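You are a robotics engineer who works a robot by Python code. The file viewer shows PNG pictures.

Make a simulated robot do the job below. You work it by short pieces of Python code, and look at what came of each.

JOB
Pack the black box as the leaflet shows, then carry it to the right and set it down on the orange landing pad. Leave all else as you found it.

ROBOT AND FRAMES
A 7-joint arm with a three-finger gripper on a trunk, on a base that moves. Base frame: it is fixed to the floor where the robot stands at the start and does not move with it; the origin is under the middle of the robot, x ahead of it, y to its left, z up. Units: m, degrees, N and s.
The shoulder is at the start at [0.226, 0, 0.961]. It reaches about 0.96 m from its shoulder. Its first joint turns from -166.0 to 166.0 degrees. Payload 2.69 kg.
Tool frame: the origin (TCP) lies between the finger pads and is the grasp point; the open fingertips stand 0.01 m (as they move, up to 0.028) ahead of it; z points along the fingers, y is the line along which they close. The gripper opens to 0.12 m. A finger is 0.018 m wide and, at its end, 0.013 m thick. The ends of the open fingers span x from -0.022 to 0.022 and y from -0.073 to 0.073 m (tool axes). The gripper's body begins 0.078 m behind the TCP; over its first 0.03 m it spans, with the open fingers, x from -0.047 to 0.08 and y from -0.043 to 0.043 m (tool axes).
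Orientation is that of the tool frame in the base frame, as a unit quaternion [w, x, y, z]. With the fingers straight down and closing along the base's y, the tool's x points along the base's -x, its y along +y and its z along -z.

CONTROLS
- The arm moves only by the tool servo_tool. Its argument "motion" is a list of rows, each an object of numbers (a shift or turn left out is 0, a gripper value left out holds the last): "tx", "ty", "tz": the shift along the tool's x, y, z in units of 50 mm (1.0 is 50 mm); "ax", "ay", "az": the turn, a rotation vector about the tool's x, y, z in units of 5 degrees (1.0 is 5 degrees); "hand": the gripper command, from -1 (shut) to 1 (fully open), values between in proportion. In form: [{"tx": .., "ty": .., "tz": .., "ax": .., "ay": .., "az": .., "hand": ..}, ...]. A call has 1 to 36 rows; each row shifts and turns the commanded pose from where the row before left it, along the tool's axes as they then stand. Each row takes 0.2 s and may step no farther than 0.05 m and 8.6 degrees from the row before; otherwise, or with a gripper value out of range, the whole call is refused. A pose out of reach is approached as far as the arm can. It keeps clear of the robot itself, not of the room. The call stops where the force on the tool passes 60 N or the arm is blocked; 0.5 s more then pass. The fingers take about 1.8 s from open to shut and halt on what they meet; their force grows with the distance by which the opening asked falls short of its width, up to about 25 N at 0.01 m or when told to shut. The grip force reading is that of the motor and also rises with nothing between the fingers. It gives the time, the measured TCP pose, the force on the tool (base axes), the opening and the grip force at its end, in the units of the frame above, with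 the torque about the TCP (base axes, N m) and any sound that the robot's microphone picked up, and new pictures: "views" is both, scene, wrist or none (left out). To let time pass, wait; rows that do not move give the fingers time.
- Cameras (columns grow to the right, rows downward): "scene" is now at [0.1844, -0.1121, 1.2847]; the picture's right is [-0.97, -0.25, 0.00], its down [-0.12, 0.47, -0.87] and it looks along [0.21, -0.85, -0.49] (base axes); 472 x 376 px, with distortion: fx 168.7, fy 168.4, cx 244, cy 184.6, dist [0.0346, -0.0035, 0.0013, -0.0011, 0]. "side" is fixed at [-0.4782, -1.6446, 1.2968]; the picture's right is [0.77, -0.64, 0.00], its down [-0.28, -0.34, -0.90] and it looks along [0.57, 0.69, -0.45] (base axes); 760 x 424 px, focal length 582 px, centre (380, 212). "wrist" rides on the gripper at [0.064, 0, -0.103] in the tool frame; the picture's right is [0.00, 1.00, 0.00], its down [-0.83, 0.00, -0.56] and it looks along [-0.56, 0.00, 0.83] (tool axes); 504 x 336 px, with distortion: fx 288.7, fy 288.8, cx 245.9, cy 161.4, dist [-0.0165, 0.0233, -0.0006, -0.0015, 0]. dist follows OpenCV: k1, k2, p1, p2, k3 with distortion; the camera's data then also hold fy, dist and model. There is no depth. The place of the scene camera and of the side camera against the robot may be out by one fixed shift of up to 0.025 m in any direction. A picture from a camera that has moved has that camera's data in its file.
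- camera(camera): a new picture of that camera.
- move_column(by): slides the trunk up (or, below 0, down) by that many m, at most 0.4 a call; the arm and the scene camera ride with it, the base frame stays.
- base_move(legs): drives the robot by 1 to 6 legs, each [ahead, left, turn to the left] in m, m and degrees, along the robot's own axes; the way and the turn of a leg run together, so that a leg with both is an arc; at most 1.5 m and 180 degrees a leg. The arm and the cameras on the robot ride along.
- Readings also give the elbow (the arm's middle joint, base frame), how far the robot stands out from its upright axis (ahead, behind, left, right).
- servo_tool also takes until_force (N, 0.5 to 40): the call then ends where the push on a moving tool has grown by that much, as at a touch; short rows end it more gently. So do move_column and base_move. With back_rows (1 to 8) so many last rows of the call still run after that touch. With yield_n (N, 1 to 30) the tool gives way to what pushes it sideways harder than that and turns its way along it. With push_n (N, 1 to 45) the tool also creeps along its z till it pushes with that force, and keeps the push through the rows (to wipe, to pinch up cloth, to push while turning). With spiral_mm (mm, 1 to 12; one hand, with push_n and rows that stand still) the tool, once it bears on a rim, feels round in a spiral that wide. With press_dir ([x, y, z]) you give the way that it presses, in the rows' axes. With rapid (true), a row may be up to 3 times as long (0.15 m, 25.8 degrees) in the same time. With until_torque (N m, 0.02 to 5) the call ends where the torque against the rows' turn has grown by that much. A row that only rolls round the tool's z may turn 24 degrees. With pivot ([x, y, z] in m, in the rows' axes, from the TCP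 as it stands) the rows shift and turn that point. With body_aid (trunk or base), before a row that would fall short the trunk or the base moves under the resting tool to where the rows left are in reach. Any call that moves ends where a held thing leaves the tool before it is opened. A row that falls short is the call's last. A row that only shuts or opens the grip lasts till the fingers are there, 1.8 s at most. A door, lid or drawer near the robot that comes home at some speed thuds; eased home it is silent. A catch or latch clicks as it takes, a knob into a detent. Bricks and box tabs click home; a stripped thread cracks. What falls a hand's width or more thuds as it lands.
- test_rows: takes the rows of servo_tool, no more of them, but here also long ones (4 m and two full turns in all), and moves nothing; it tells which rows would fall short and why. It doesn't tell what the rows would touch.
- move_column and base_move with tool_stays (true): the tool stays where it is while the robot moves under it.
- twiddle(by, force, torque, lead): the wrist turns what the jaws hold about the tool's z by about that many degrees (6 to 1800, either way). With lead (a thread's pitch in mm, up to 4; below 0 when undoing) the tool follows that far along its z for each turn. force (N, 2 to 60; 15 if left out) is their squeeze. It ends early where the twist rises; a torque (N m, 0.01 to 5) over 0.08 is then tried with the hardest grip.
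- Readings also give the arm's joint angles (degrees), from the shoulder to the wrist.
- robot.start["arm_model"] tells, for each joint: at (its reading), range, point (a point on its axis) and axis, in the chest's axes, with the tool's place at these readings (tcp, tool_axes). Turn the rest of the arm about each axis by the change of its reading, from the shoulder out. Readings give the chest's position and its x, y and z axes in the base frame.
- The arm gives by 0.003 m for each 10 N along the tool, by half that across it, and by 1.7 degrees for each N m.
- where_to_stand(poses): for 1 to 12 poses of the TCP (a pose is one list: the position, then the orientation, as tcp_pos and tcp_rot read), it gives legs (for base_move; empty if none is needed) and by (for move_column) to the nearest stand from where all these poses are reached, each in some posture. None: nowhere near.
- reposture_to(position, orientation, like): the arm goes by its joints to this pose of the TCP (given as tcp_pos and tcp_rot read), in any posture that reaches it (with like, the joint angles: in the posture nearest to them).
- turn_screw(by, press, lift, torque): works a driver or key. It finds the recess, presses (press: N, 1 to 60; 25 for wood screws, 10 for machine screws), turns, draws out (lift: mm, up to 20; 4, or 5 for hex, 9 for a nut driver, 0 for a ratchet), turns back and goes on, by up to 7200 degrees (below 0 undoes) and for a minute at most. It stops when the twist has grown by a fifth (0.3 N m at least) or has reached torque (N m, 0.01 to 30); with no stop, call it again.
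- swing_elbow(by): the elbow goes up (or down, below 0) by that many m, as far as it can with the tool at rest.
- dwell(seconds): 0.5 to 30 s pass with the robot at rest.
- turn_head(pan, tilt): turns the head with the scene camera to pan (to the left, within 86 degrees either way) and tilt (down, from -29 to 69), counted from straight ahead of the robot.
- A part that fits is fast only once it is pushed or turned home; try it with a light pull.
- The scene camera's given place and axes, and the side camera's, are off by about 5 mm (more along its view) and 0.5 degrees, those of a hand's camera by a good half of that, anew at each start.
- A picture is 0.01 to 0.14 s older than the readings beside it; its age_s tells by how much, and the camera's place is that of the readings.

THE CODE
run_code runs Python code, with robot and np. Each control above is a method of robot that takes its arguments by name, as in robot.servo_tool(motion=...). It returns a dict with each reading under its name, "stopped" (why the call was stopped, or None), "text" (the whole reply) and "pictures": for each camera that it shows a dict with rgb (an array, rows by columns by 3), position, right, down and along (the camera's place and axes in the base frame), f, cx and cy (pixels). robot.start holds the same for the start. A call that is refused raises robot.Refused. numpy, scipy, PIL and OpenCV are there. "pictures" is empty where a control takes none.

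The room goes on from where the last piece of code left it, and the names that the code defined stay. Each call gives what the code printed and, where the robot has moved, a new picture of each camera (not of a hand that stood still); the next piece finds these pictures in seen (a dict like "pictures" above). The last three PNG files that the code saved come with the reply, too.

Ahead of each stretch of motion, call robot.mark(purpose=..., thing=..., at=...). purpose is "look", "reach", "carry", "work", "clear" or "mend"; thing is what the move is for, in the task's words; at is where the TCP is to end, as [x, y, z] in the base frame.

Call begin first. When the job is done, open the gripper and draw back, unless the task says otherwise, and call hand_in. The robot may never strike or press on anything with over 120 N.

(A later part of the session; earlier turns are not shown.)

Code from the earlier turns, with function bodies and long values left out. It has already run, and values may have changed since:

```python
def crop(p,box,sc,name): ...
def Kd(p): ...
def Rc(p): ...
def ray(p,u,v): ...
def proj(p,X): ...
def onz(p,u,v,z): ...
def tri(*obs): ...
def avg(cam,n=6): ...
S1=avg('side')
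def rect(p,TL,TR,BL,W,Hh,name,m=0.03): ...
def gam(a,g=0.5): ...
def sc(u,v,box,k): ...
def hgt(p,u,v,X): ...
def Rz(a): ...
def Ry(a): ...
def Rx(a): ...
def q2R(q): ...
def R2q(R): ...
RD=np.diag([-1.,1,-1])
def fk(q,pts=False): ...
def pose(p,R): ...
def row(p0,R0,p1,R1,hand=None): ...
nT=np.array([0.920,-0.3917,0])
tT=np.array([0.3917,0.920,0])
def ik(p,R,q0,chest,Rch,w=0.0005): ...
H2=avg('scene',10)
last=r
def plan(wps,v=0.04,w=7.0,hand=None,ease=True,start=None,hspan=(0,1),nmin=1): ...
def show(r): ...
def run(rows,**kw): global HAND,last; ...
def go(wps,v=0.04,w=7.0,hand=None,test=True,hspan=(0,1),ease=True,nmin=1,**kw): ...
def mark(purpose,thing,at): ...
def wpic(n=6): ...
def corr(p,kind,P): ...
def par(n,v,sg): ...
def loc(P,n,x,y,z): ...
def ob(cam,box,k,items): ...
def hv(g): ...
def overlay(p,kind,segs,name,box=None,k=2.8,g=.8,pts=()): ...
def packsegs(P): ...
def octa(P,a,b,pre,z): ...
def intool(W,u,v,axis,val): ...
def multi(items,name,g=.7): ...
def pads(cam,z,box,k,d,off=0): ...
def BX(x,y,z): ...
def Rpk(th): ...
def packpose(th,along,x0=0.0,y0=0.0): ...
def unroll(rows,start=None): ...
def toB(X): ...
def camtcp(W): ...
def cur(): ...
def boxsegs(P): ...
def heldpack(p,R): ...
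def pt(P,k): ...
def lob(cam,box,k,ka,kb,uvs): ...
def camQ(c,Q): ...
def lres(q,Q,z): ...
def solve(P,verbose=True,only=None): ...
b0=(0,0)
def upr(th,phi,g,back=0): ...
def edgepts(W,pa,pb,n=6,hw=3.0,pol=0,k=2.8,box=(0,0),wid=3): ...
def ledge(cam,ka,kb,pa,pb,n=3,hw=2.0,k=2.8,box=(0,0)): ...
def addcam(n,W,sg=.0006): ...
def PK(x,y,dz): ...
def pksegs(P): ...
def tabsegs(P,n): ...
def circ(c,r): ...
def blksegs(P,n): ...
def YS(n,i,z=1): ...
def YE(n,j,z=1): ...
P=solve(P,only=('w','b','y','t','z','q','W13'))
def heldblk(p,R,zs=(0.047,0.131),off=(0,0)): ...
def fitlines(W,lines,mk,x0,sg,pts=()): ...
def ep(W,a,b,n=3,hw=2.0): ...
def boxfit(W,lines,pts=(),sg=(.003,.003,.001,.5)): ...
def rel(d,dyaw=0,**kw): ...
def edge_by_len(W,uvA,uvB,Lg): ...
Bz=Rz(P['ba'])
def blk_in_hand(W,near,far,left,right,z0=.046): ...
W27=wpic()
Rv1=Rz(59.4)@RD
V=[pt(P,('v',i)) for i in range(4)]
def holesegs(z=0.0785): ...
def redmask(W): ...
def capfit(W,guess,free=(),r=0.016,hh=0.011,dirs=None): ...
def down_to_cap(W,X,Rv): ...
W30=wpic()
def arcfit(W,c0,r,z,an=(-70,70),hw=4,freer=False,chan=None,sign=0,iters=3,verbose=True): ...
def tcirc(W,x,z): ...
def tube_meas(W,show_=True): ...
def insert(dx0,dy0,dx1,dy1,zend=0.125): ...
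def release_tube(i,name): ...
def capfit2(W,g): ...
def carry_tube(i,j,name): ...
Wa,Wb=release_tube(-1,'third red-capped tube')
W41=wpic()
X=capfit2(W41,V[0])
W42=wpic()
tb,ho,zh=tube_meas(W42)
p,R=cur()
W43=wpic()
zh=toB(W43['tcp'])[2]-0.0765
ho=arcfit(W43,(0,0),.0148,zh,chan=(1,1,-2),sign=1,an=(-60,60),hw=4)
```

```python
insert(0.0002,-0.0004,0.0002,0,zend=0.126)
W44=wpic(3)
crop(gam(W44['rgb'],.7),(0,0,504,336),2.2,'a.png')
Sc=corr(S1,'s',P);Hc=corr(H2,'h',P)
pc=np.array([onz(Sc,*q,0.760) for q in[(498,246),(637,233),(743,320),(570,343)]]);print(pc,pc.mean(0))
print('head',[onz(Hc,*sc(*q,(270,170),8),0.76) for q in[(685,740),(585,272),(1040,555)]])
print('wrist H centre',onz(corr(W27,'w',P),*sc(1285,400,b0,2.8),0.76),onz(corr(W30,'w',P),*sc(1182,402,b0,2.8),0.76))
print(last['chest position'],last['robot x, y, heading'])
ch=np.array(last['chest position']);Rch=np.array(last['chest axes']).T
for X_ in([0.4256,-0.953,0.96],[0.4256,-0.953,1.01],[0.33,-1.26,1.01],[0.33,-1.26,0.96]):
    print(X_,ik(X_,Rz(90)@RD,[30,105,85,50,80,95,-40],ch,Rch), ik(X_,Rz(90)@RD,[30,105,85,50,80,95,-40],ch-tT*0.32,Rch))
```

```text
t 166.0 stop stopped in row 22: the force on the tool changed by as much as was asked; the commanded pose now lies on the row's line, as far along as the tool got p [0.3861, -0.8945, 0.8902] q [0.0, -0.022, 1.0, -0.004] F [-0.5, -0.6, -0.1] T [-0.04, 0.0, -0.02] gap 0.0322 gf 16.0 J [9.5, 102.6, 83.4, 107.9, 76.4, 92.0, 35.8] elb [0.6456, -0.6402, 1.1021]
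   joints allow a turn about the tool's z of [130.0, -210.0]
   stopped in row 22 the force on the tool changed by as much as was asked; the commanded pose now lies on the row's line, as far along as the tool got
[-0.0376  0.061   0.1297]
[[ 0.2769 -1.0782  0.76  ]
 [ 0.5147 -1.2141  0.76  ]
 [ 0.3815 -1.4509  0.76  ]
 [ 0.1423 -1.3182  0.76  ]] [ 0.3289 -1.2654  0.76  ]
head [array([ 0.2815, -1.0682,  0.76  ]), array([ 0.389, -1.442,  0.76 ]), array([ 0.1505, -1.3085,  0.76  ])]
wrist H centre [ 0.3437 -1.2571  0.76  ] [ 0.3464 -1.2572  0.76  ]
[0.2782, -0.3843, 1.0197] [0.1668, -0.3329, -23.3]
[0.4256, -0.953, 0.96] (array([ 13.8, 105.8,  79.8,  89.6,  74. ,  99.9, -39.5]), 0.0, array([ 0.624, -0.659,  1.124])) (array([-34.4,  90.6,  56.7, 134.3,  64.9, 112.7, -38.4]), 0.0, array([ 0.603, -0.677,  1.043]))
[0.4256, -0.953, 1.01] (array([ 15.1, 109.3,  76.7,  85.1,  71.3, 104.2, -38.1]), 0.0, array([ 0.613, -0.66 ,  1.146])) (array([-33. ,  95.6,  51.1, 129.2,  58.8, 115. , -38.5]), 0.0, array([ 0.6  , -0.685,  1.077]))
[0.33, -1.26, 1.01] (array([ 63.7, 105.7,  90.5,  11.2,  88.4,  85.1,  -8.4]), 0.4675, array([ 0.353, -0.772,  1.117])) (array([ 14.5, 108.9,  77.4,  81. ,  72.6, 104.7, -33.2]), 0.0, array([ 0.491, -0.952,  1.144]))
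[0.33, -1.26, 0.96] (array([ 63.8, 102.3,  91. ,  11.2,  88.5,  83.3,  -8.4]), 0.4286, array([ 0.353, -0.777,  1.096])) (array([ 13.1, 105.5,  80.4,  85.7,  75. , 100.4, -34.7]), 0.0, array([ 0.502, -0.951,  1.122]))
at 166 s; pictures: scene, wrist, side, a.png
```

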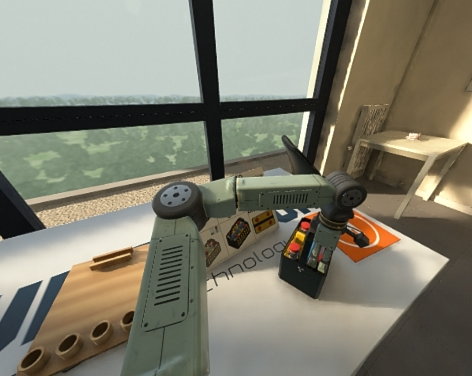

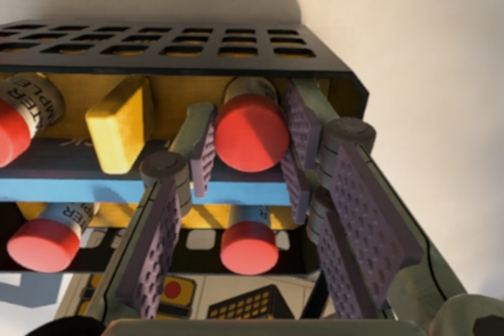

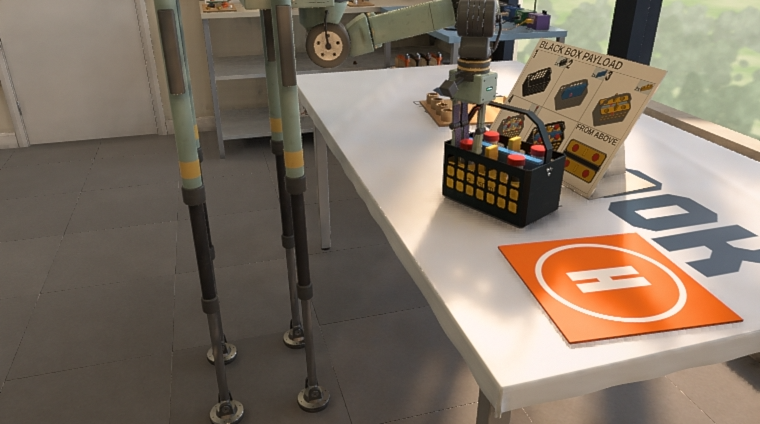

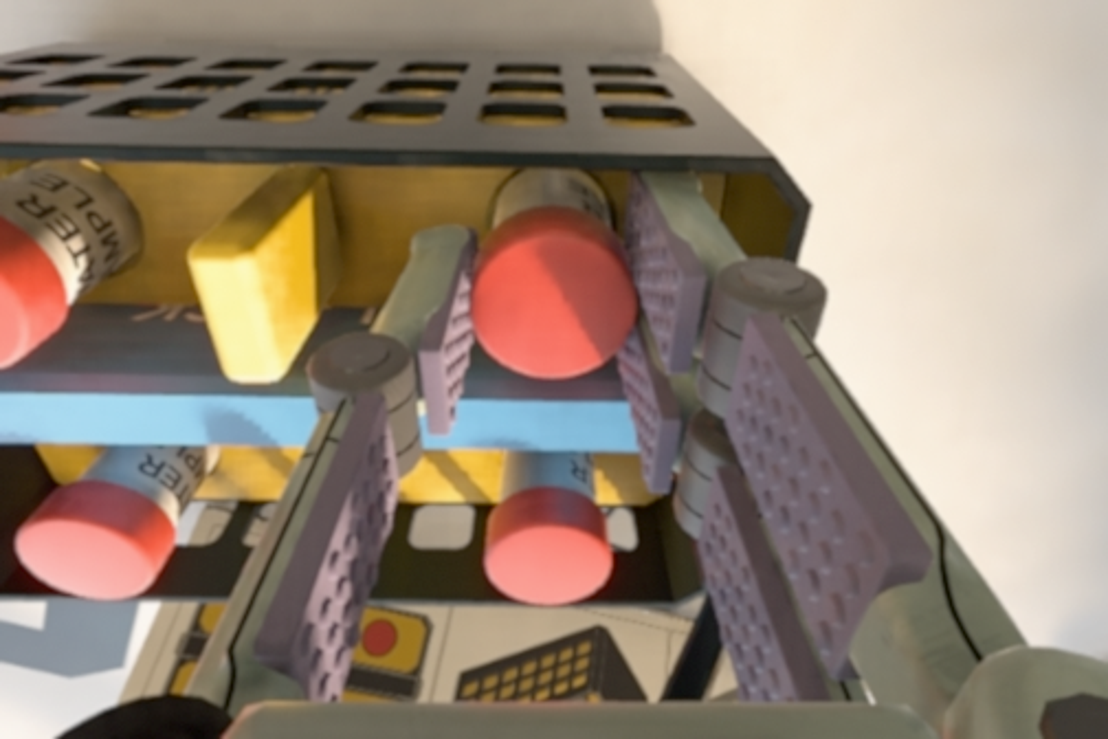

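```python
Wa,Wb=release_tube(-1,'fourth red-capped tube')
Rh=Rz(P['ba']+90)@RD
mark('reach','handle of the black box',BX(0,0,0.203))
go([(BX(-0.032,0.046,0.262),Rz(P['ba']+20)@RD),(BX(0,0,0.255),Rh)],v=0.02,w=7.5,hand=hv(0.06))
W45=wpic()
crop(gam(Wb['rgb'],.7),(0,0,504,336),2.4,'a.png')
overlay(W45,'w',boxsegs(P),'b.png',g=.6);print(toB(W45['tcp']))
```

```text
t 166.6 stop None p [0.3863, -0.8943, 0.8902] q [-0.001, -0.022, 1.0, -0.002] F [-0.4, -0.2, -0.1] T [0.0, -0.01, -0.01] gap 0.0419 gf 0.0 J [9.4, 102.5, 83.4, 107.8, 76.2, 92.0, 36.0] elb [0.6442, -0.6428, 1.1025]
   mean force [-0.28, -0.22, 0.03]
   joints allow a turn about the tool's z of [130.0, -210.0]
t 168.3 stop None p [0.3827, -0.8934, 1.0059] q [-0.001, -0.022, 1.0, 0.003] F [-0.1, 0.2, 0.1] T [-0.01, -0.01, 0.0] gap 0.0419 gf 0.0 J [11.3, 110.8, 74.2, 99.1, 66.2, 101.4, 38.5] elb [0.6286, -0.6424, 1.1554]
   joints allow a turn about the tool's z of [130.0, -210.0]
   err mm [-0.   0.8  1.7] deg [0.36 0.11 0.19] rows 6
t 171.3 stop None p [0.4267, -0.9553, 1.0126] q [0.001, 0.719, -0.695, -0.001] F [0.4, 0.6, 1.1] T [-0.03, 0.01, 0.0] gap 0.0599 gf 0.1 J [14.3, 115.7, 83.1, 84.3, 64.7, 98.6, -37.3] elb [0.6036, -0.6492, 1.1765]
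   joints allow a turn about the tool's z of [210.0, -130.0]
   err mm [ 1.6 -2.4  0.4] deg [-0.04  0.21 -0.42] rows 13
[ 0.0015 -0.0024  0.2554]
at 171 s; pictures: scene, wrist, side, a.png, b.png
```

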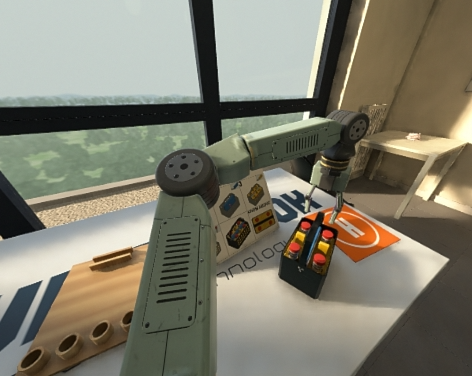

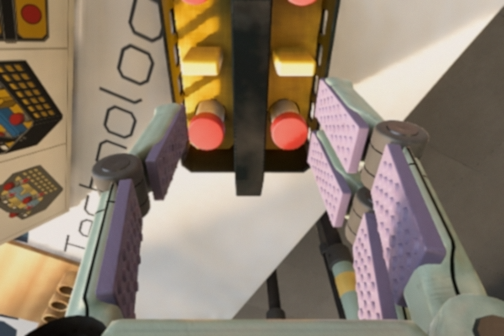

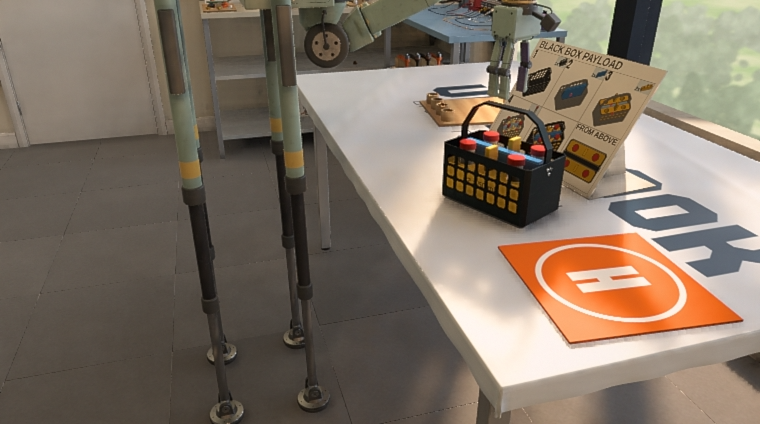

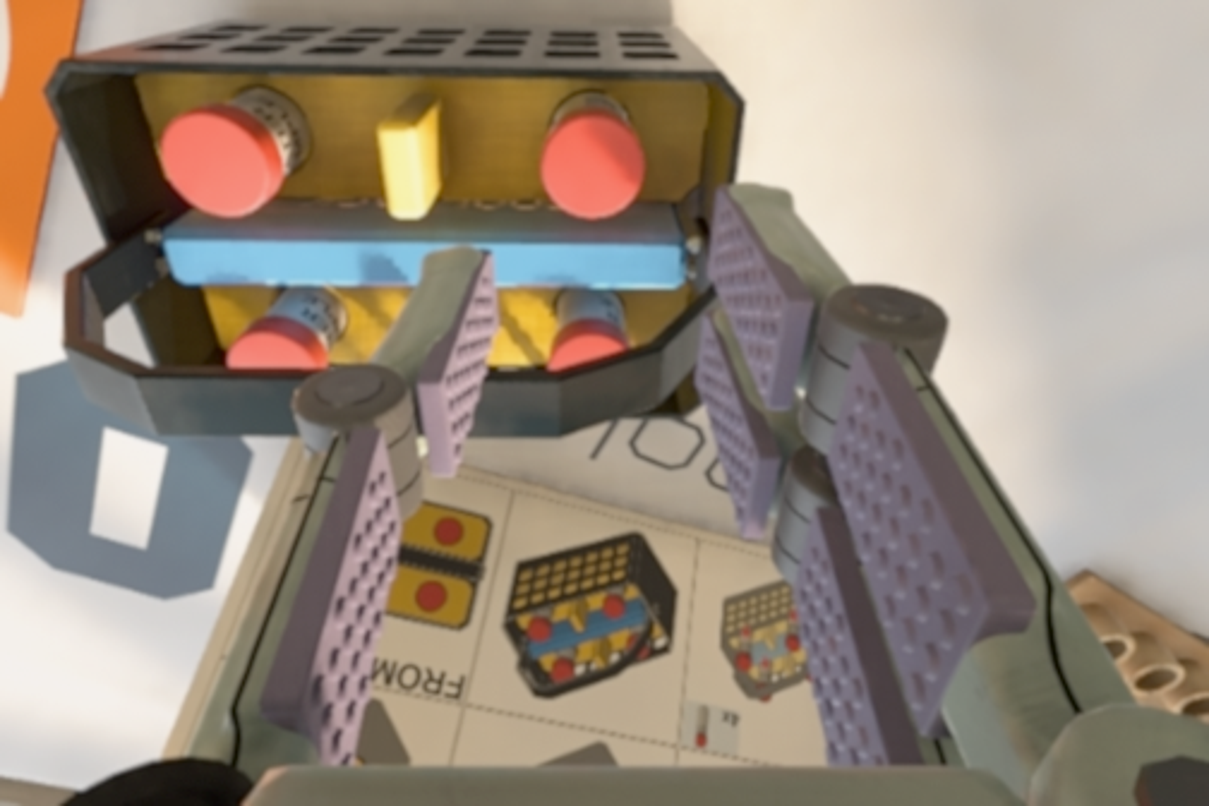

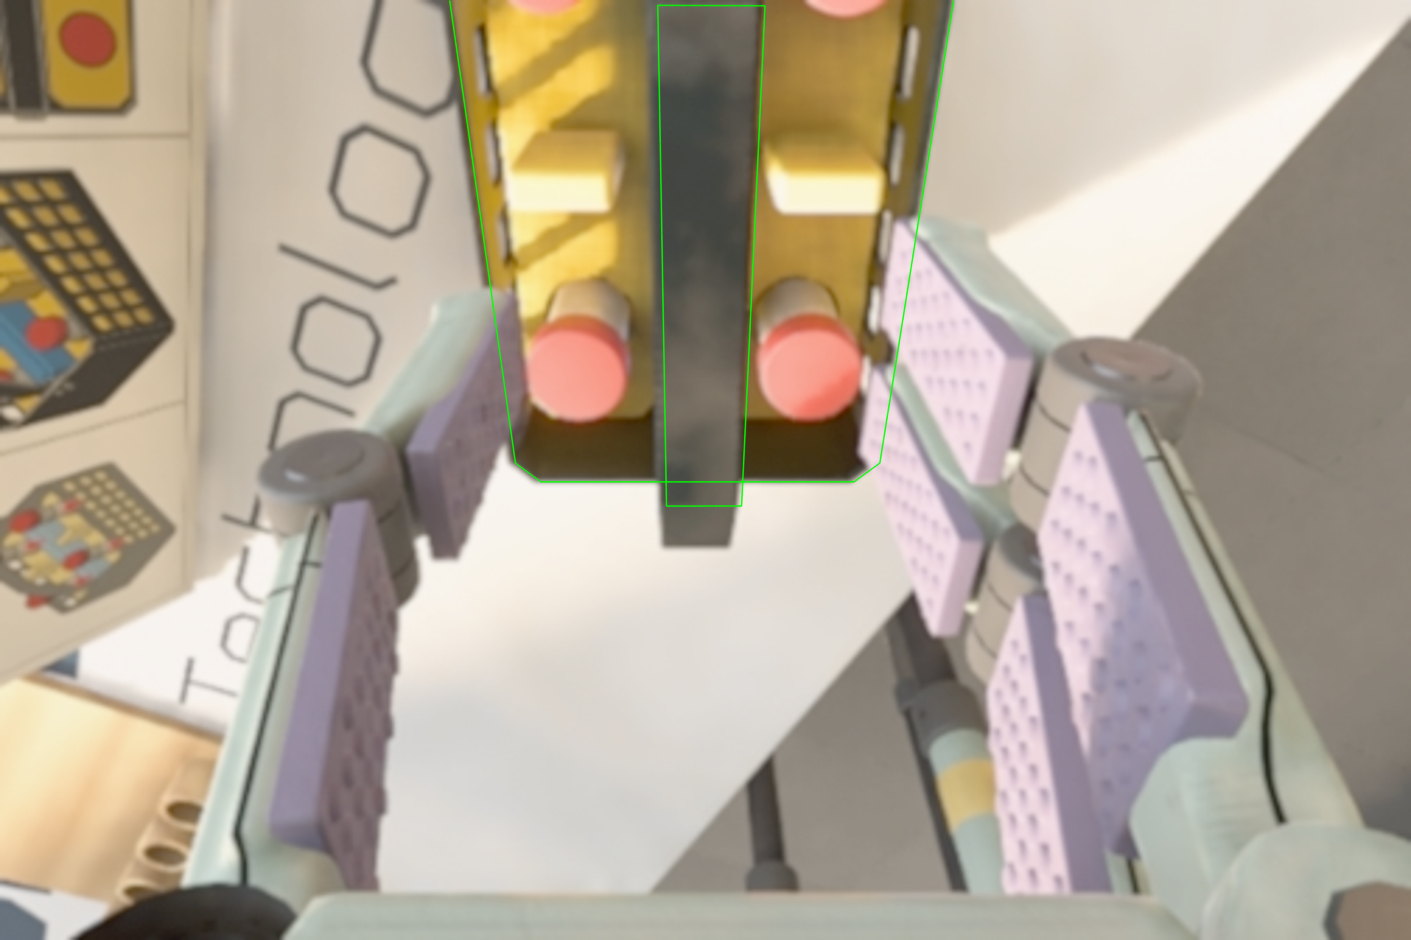

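```python
p,R=cur()
go([(p+Bz@[-0.001,0.003,-0.053],Rh)],v=0.016,hand=hv(0.04))
run([{'hand':-1.0}])
W46=wpic(3)
assert 0.012<last['finger_gap']<0.022
PADC=np.array([0.338,-1.259,0.76])
mark('carry','packed black box',PADC+[0,0,0.205])
p,R=cur();ZG=p[2]
go([(p+[0,0,0.045],R)],v=0.009)
W47=wpic(3);S47=avg('side',3)
multi([(W46,(100,0,400,336),2.3),(W47,(100,0,400,336),2.3)],'a.png',g=.6)
crop(gam(S47['rgb'],.6),(420,40,600,240),5,'b.png')
```

```text
t 172.5 stop None p [0.4259, -0.9512, 0.961] q [0.0, 0.721, -0.693, 0.002] F [0.2, -0.3, 0.2] T [-0.04, -0.05, -0.04] gap 0.0396 gf 0.0 J [12.8, 112.4, 86.0, 90.1, 67.8, 93.7, -40.0] elb [0.618, -0.6451, 1.1626]
   joints allow a turn about the tool's z of [210.0, -130.0]
   err mm [0.6 2.3 0.6] deg [-0.08 -0.06 -0.01] rows 5
t 173.5 stop None p [0.4259, -0.9512, 0.9612] q [0.0, 0.721, -0.693, 0.002] F [-0.4, -0.7, 0.0] T [-0.03, -0.01, 0.03] gap 0.0185 gf 24.1 J [12.8, 112.4, 86.0, 90.1, 67.8, 93.6, -40.0] elb [0.618, -0.6451, 1.1626]
   mean force [-0.03, -0.08, -0.12]
   joints allow a turn about the tool's z of [210.0, -130.0]
t 175.5 stop None p [0.4247, -0.9514, 1.0056] q [0.0, 0.721, -0.693, 0.001] F [0.0, 0.5, -11.6] T [0.0, 0.0, -0.03] gap 0.0185 gf 24.8 J [13.5, 115.5, 83.4, 86.4, 65.0, 97.5, -38.5] elb [0.6084, -0.6437, 1.1786]
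   joints allow a turn about the tool's z of [210.0, -130.0]
   err mm [-1.5 -0.3 -3.7] deg [-0.04  0.03 -0.09] rows 7
at 176 s; pictures: scene, wrist, side, a.png, b.png
```

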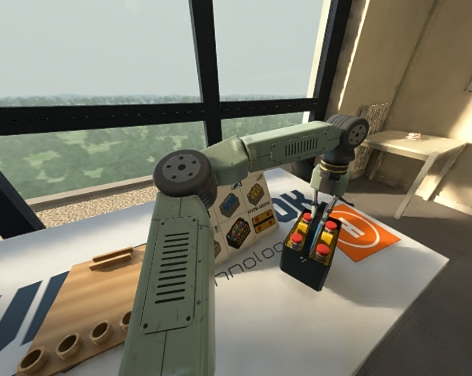

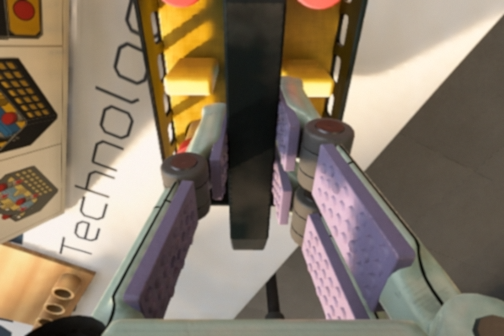

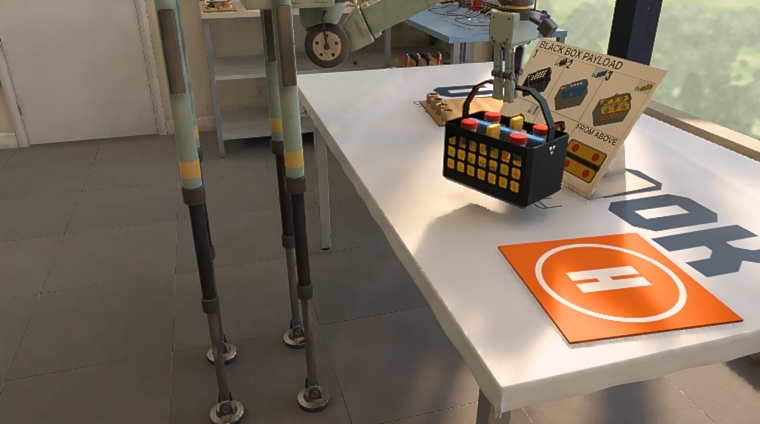

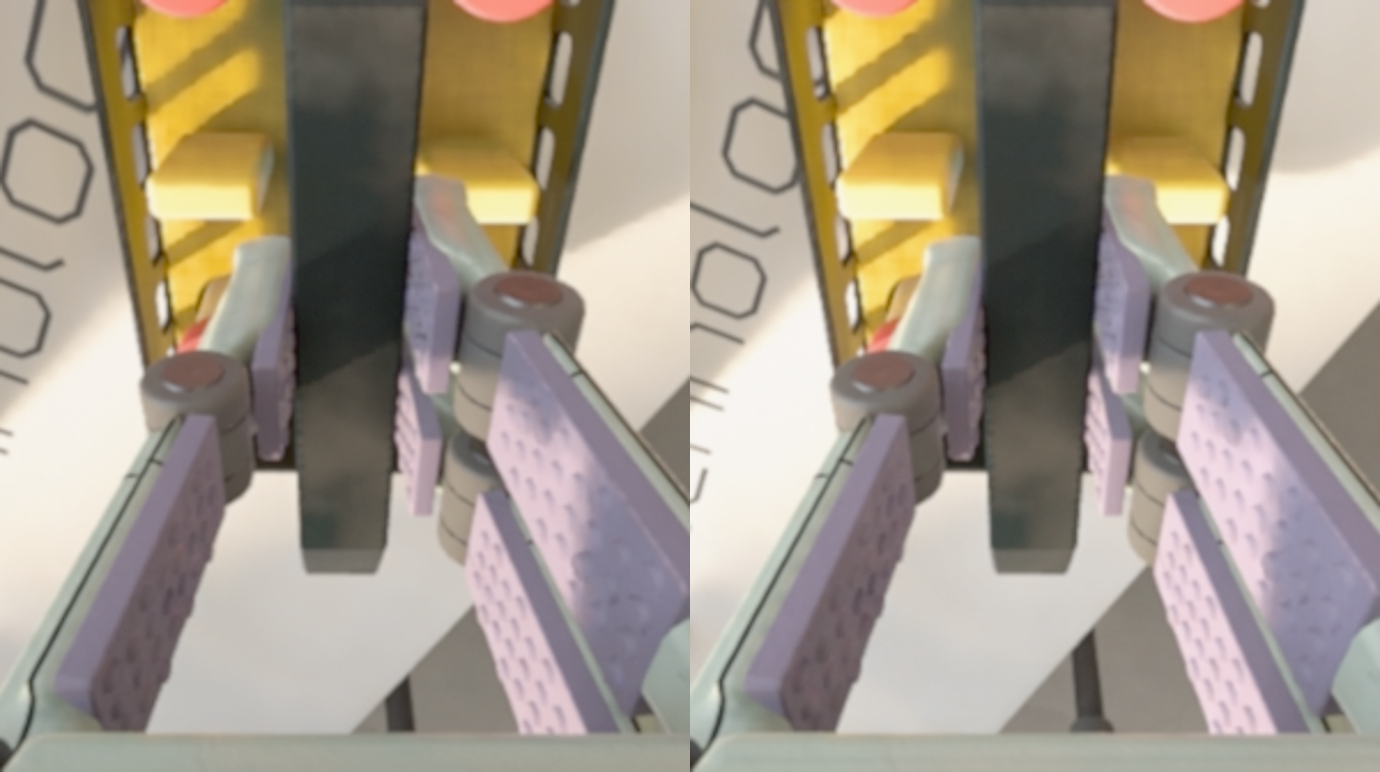

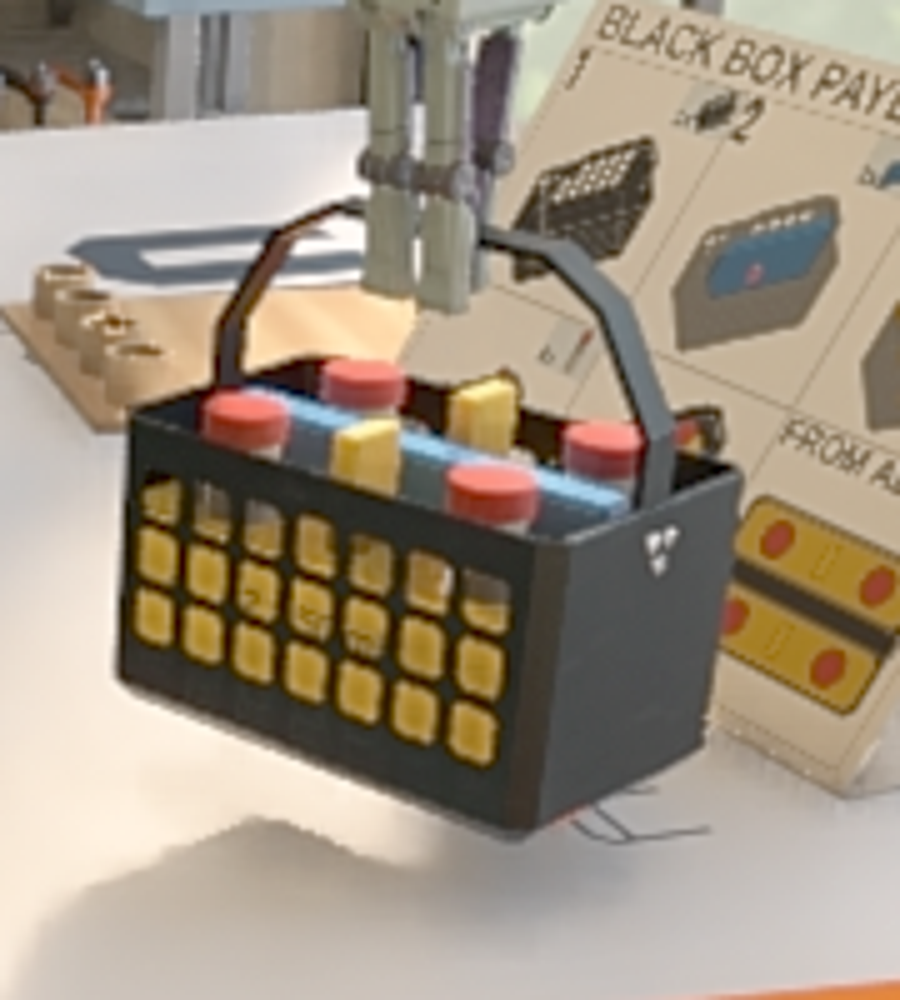

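```python
last=robot.base_move(legs=[[0,-0.316,0]]);show(last);print(last['robot x, y, heading'])
W48=wpic();S48=avg('side');H48=avg('scene')
print(W48['tcp'])
overlay(W48,'w',[circ(PADC,0.115)],'a.png',g=.7)
crop(gam(S48['rgb'],.6),(470,90,760,360),3.6,'b.png')
crop(gam(H48['rgb'],.6),(230,170,400,340),6,'c.png')
```

```text
t 178.6 stop None p [0.3027, -1.2391, 1.0038] q [0.0, 0.721, -0.693, 0.001] F [0.4, 0.3, -11.8] T [0.02, -0.02, 0.0] gap 0.0185 gf 24.9 J [13.5, 115.4, 83.4, 86.4, 65.0, 97.5, -38.5] elb [0.4861, -0.9327, 1.1795]
[0.0391, -0.6231, -23.3]
[ 0.3034 -1.2378  1.0068]
at 179 s; pictures: scene, wrist, side, a.png, b.png, c.png
```

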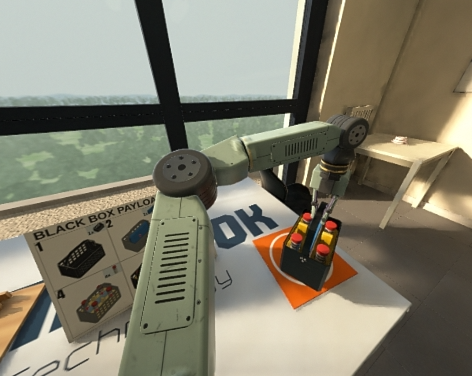

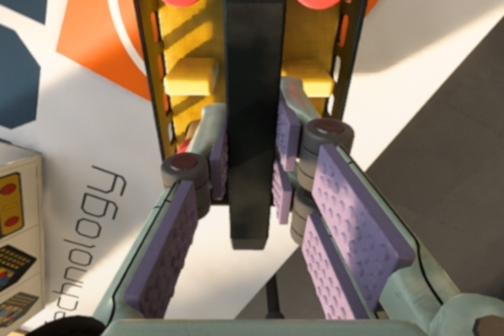

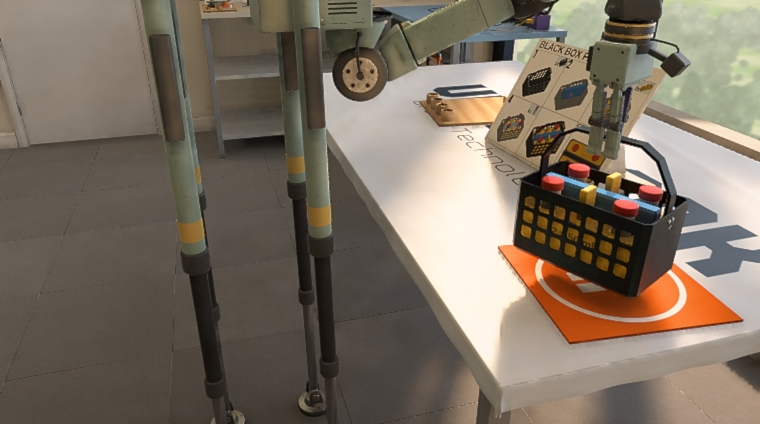

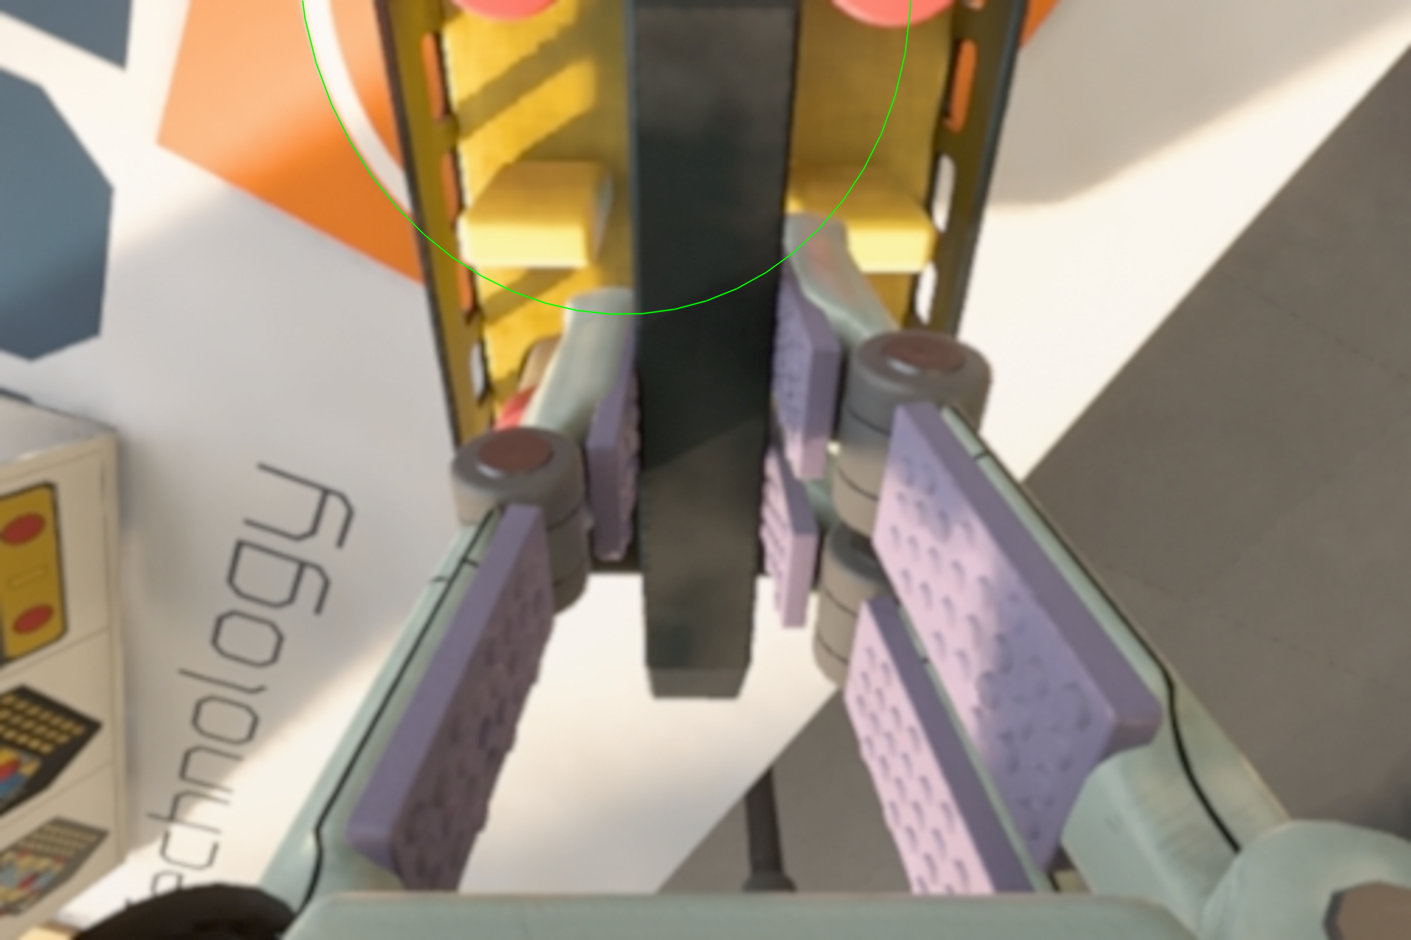

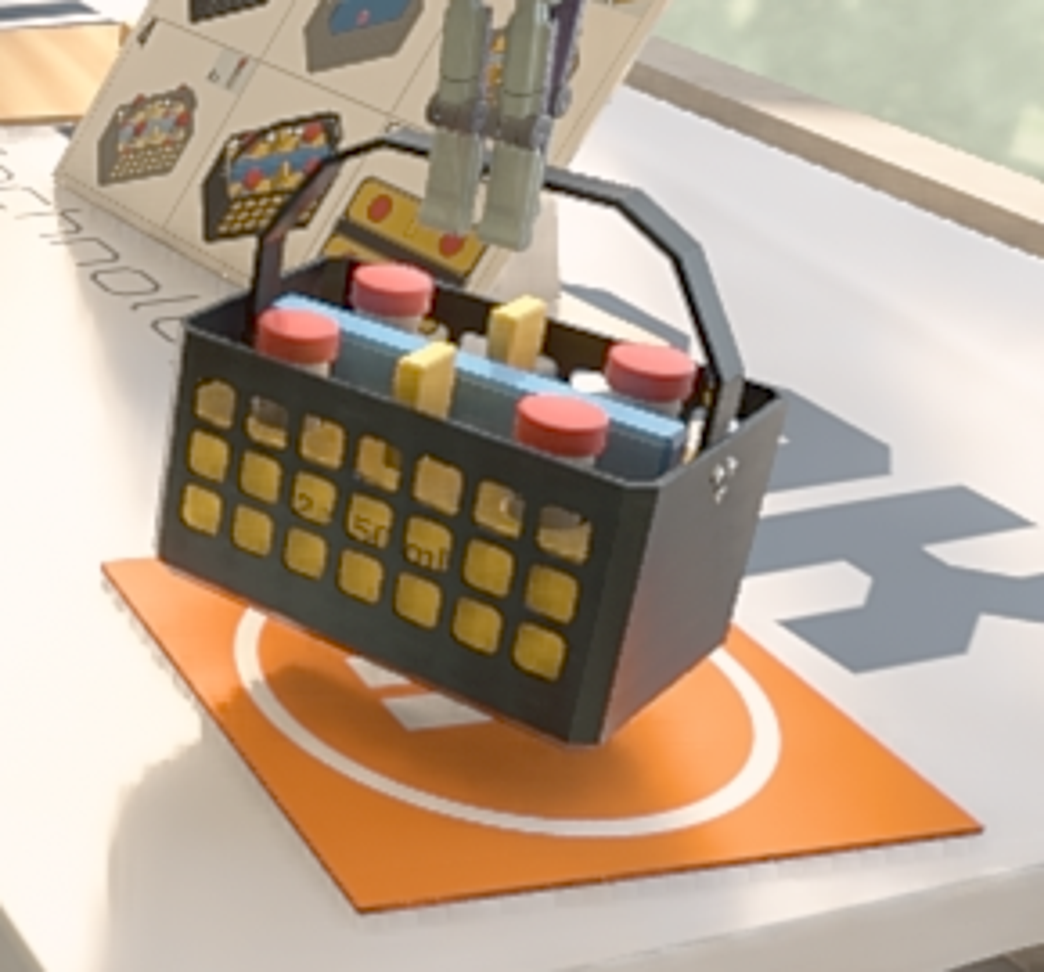

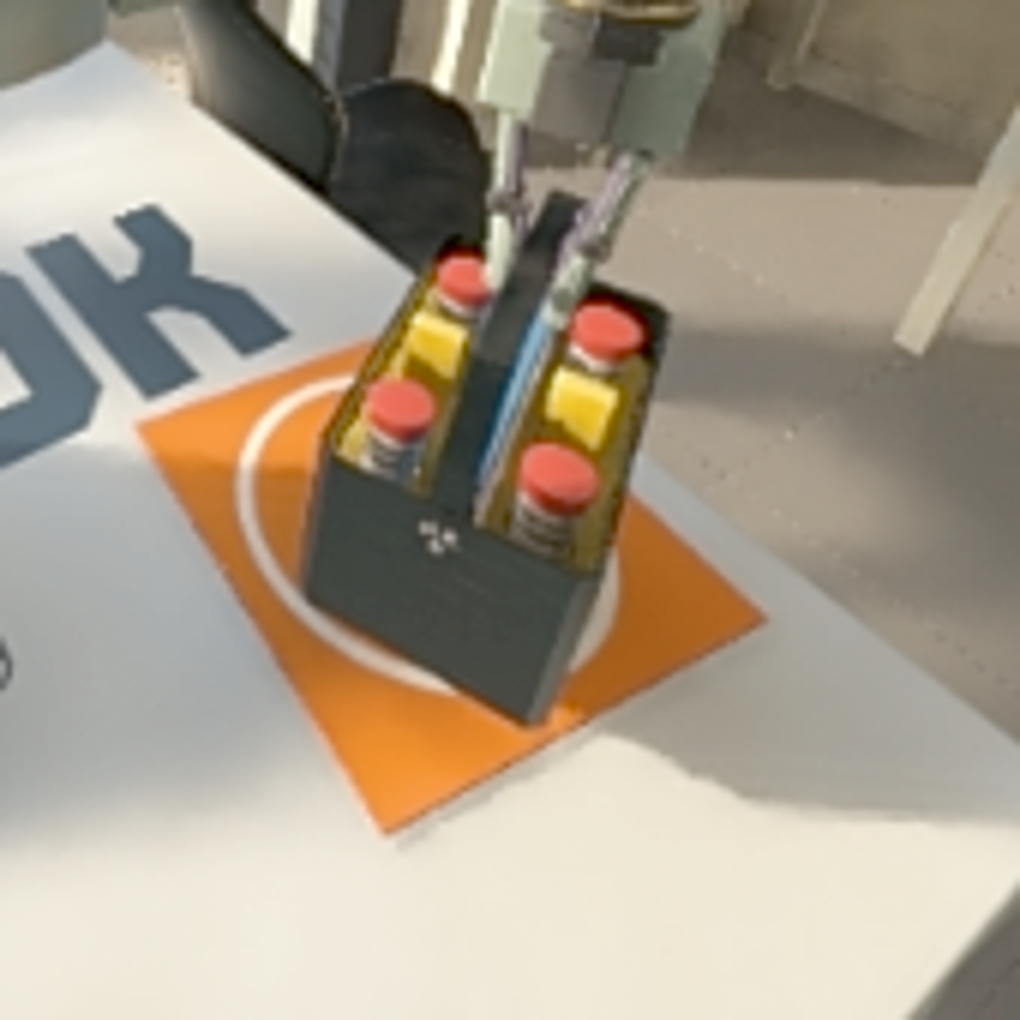

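```python
cn=onz(corr(W48,'w',P),*sc(157,143,b0,2.8),0.760);C=cn+(pc.mean(0)-pc[1]);print(cn,C)
assert np.linalg.norm(C[:2]-PADC[:2])<0.015
C=(C+PADC)/2
Rf=Rz(-29.5+90)@RD
mark('carry','packed black box',[C[0],C[1],ZG+0.003])
go([([C[0],C[1],ZG+0.018],Rf)],v=0.008,w=3.5)
run([{'tz':0.002/0.05}]*14,until_force=11)
W49=wpic(3);S49=avg('side');H49=avg('scene')
crop(gam(S49['rgb'],.6),(470,90,760,360),3.6,'b.png')
crop(gam(H49['rgb'],.6),(230,170,400,340),6,'c.png');print(ZG,W49['tcp'])
```

```text
[ 0.5232 -1.2102  0.76  ] [ 0.3373 -1.2615  0.76  ]
t 182.0 stop None p [0.3371, -1.2611, 0.9793] q [0.002, -0.505, 0.863, 0.001] F [1.1, -0.3, -11.4] T [-0.02, -0.02, 0.0] gap 0.0185 gf 25.1 J [14.0, 110.0, 83.3, 81.8, 70.9, 99.3, -2.5] elb [0.4931, -0.9435, 1.147]
   joints allow a turn about the tool's z of [170.0, -170.0]
   err mm [ 0.4 -1.1 -0.7] deg [ 0.21 -0.14  0.15] rows 11
t 184.7 stop stopped in row 11: the force on the tool changed by as much as was asked; the commanded pose now lies on the row's line, as far along as the tool got p [0.3361, -1.26, 0.9658] q [-0.001, -0.504, 0.864, 0.0] F [-1.0, 0.5, -7.7] T [-0.06, 0.06, -0.01] gap 0.0185 gf 24.6 J [13.3, 109.0, 83.8, 83.5, 71.6, 97.8, -2.9] elb [0.4984, -0.9396, 1.1411]
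   joints allow a turn about the tool's z of [170.0, -170.0]
   stopped in row 11 the force on the tool changed by as much as was asked; the commanded pose now lies on the row's line, as far along as the tool got
0.963276240412039 [ 0.3371 -1.2603  0.9679]
at 185 s; pictures: scene, wrist, side, b.png, c.png
```

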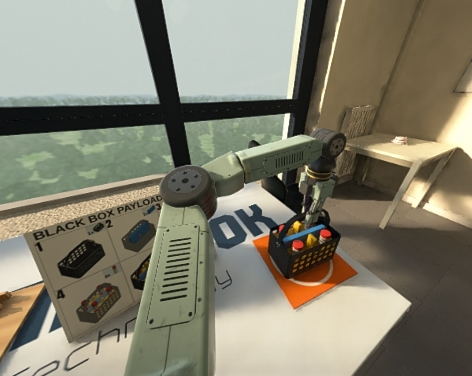

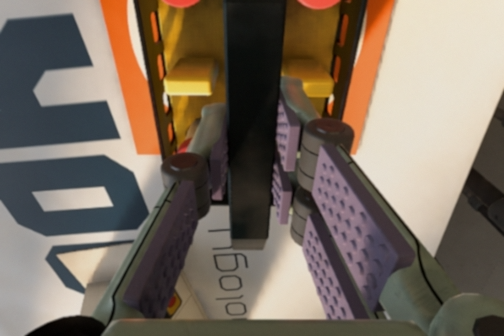

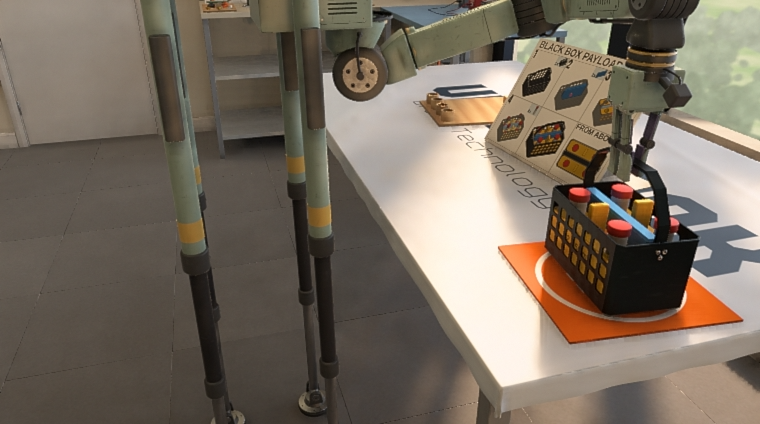

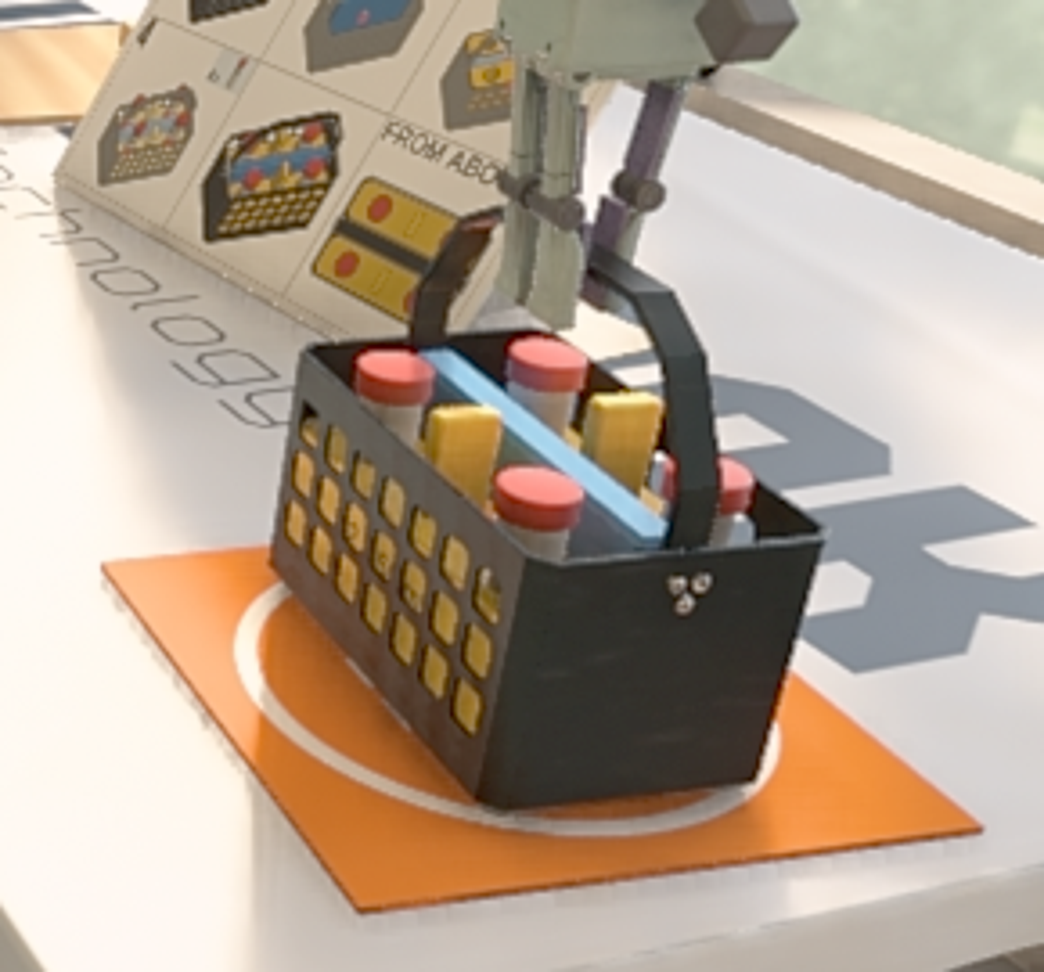

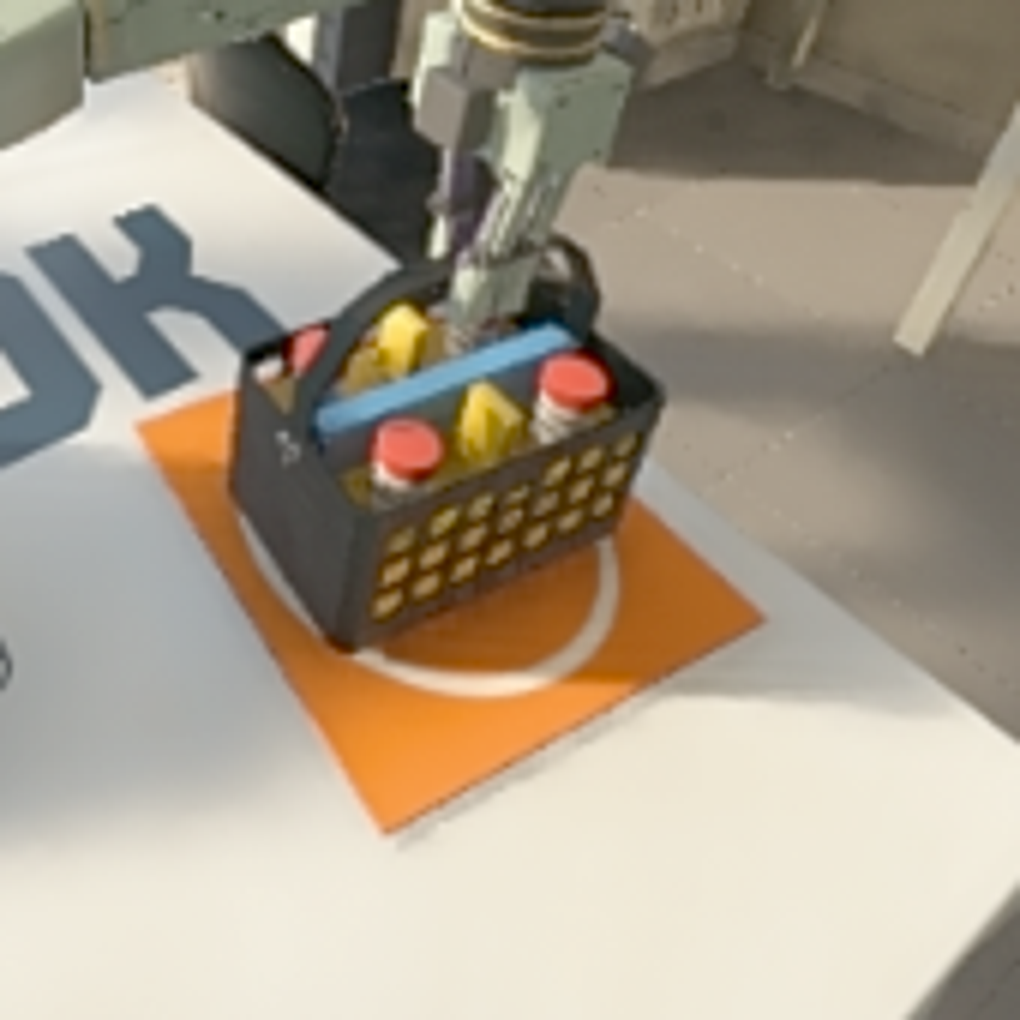

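```python
run([{'tz':0.002/0.05}])
p,R=cur()
E=p+[0,0,0.115]-nT*0.10+tT*0.03
mark('clear','packed black box',E)
run([{'hand':hv(0.07)}])
go([(p+[0,0,0.06],Rf),(E,Rf)],v=0.025,hand=1.0)
S50=avg('side',8);H50=avg('scene');W50=wpic()
crop(gam(S50['rgb'],.6),(470,90,760,360),3.6,'a.png')
multi([(S1,(400,20,760,360),2),(S50,(400,20,760,360),2)],'b.png',g=.8)
crop(gam(W50['rgb'],.7),(0,0,504,336),2.4,'c.png')
```

```text
t 185.1 stop None p [0.3361, -1.2598, 0.9656] q [-0.002, -0.504, 0.864, -0.001] F [-1.3, 3.0, -4.4] T [-0.12, 0.02, -0.04] gap 0.0185 gf 24.4 J [13.3, 109.0, 83.8, 83.6, 71.7, 97.8, -3.0] elb [0.4984, -0.9454, 1.1405]
   joints allow a turn about the tool's z of [170.0, -170.0]
t 187.5 stop None p [0.3358, -1.2616, 0.9648] q [-0.002, -0.505, 0.863, -0.002] F [-1.6, 0.0, -0.2] T [0.01, 0.01, 0.05] gap 0.0702 gf 0.1 J [13.3, 108.9, 83.9, 83.5, 71.8, 97.6, -2.9] elb [0.502, -0.9395, 1.1398]
   mean force [0.16, 0.26, -1.41]
   joints allow a turn about the tool's z of [170.0, -170.0]
t 189.7 stop None p [0.2558, -1.1943, 1.0791] q [0.005, -0.504, 0.864, -0.003] F [-0.4, 0.6, 0.7] T [0.0, 0.04, -0.01] gap 0.1199 gf 0.1 J [14.1, 119.8, 74.2, 88.5, 60.1, 104.7, -14.5] elb [0.4694, -0.9276, 1.208]
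   joints allow a turn about the tool's z of [190.0, -160.0]
   err mm [-0.4 -1.5 -3.8] deg [-0.03 -0.48  0.11] rows 9
at 190 s; pictures: scene, wrist, side, a.png, b.png, c.png
```

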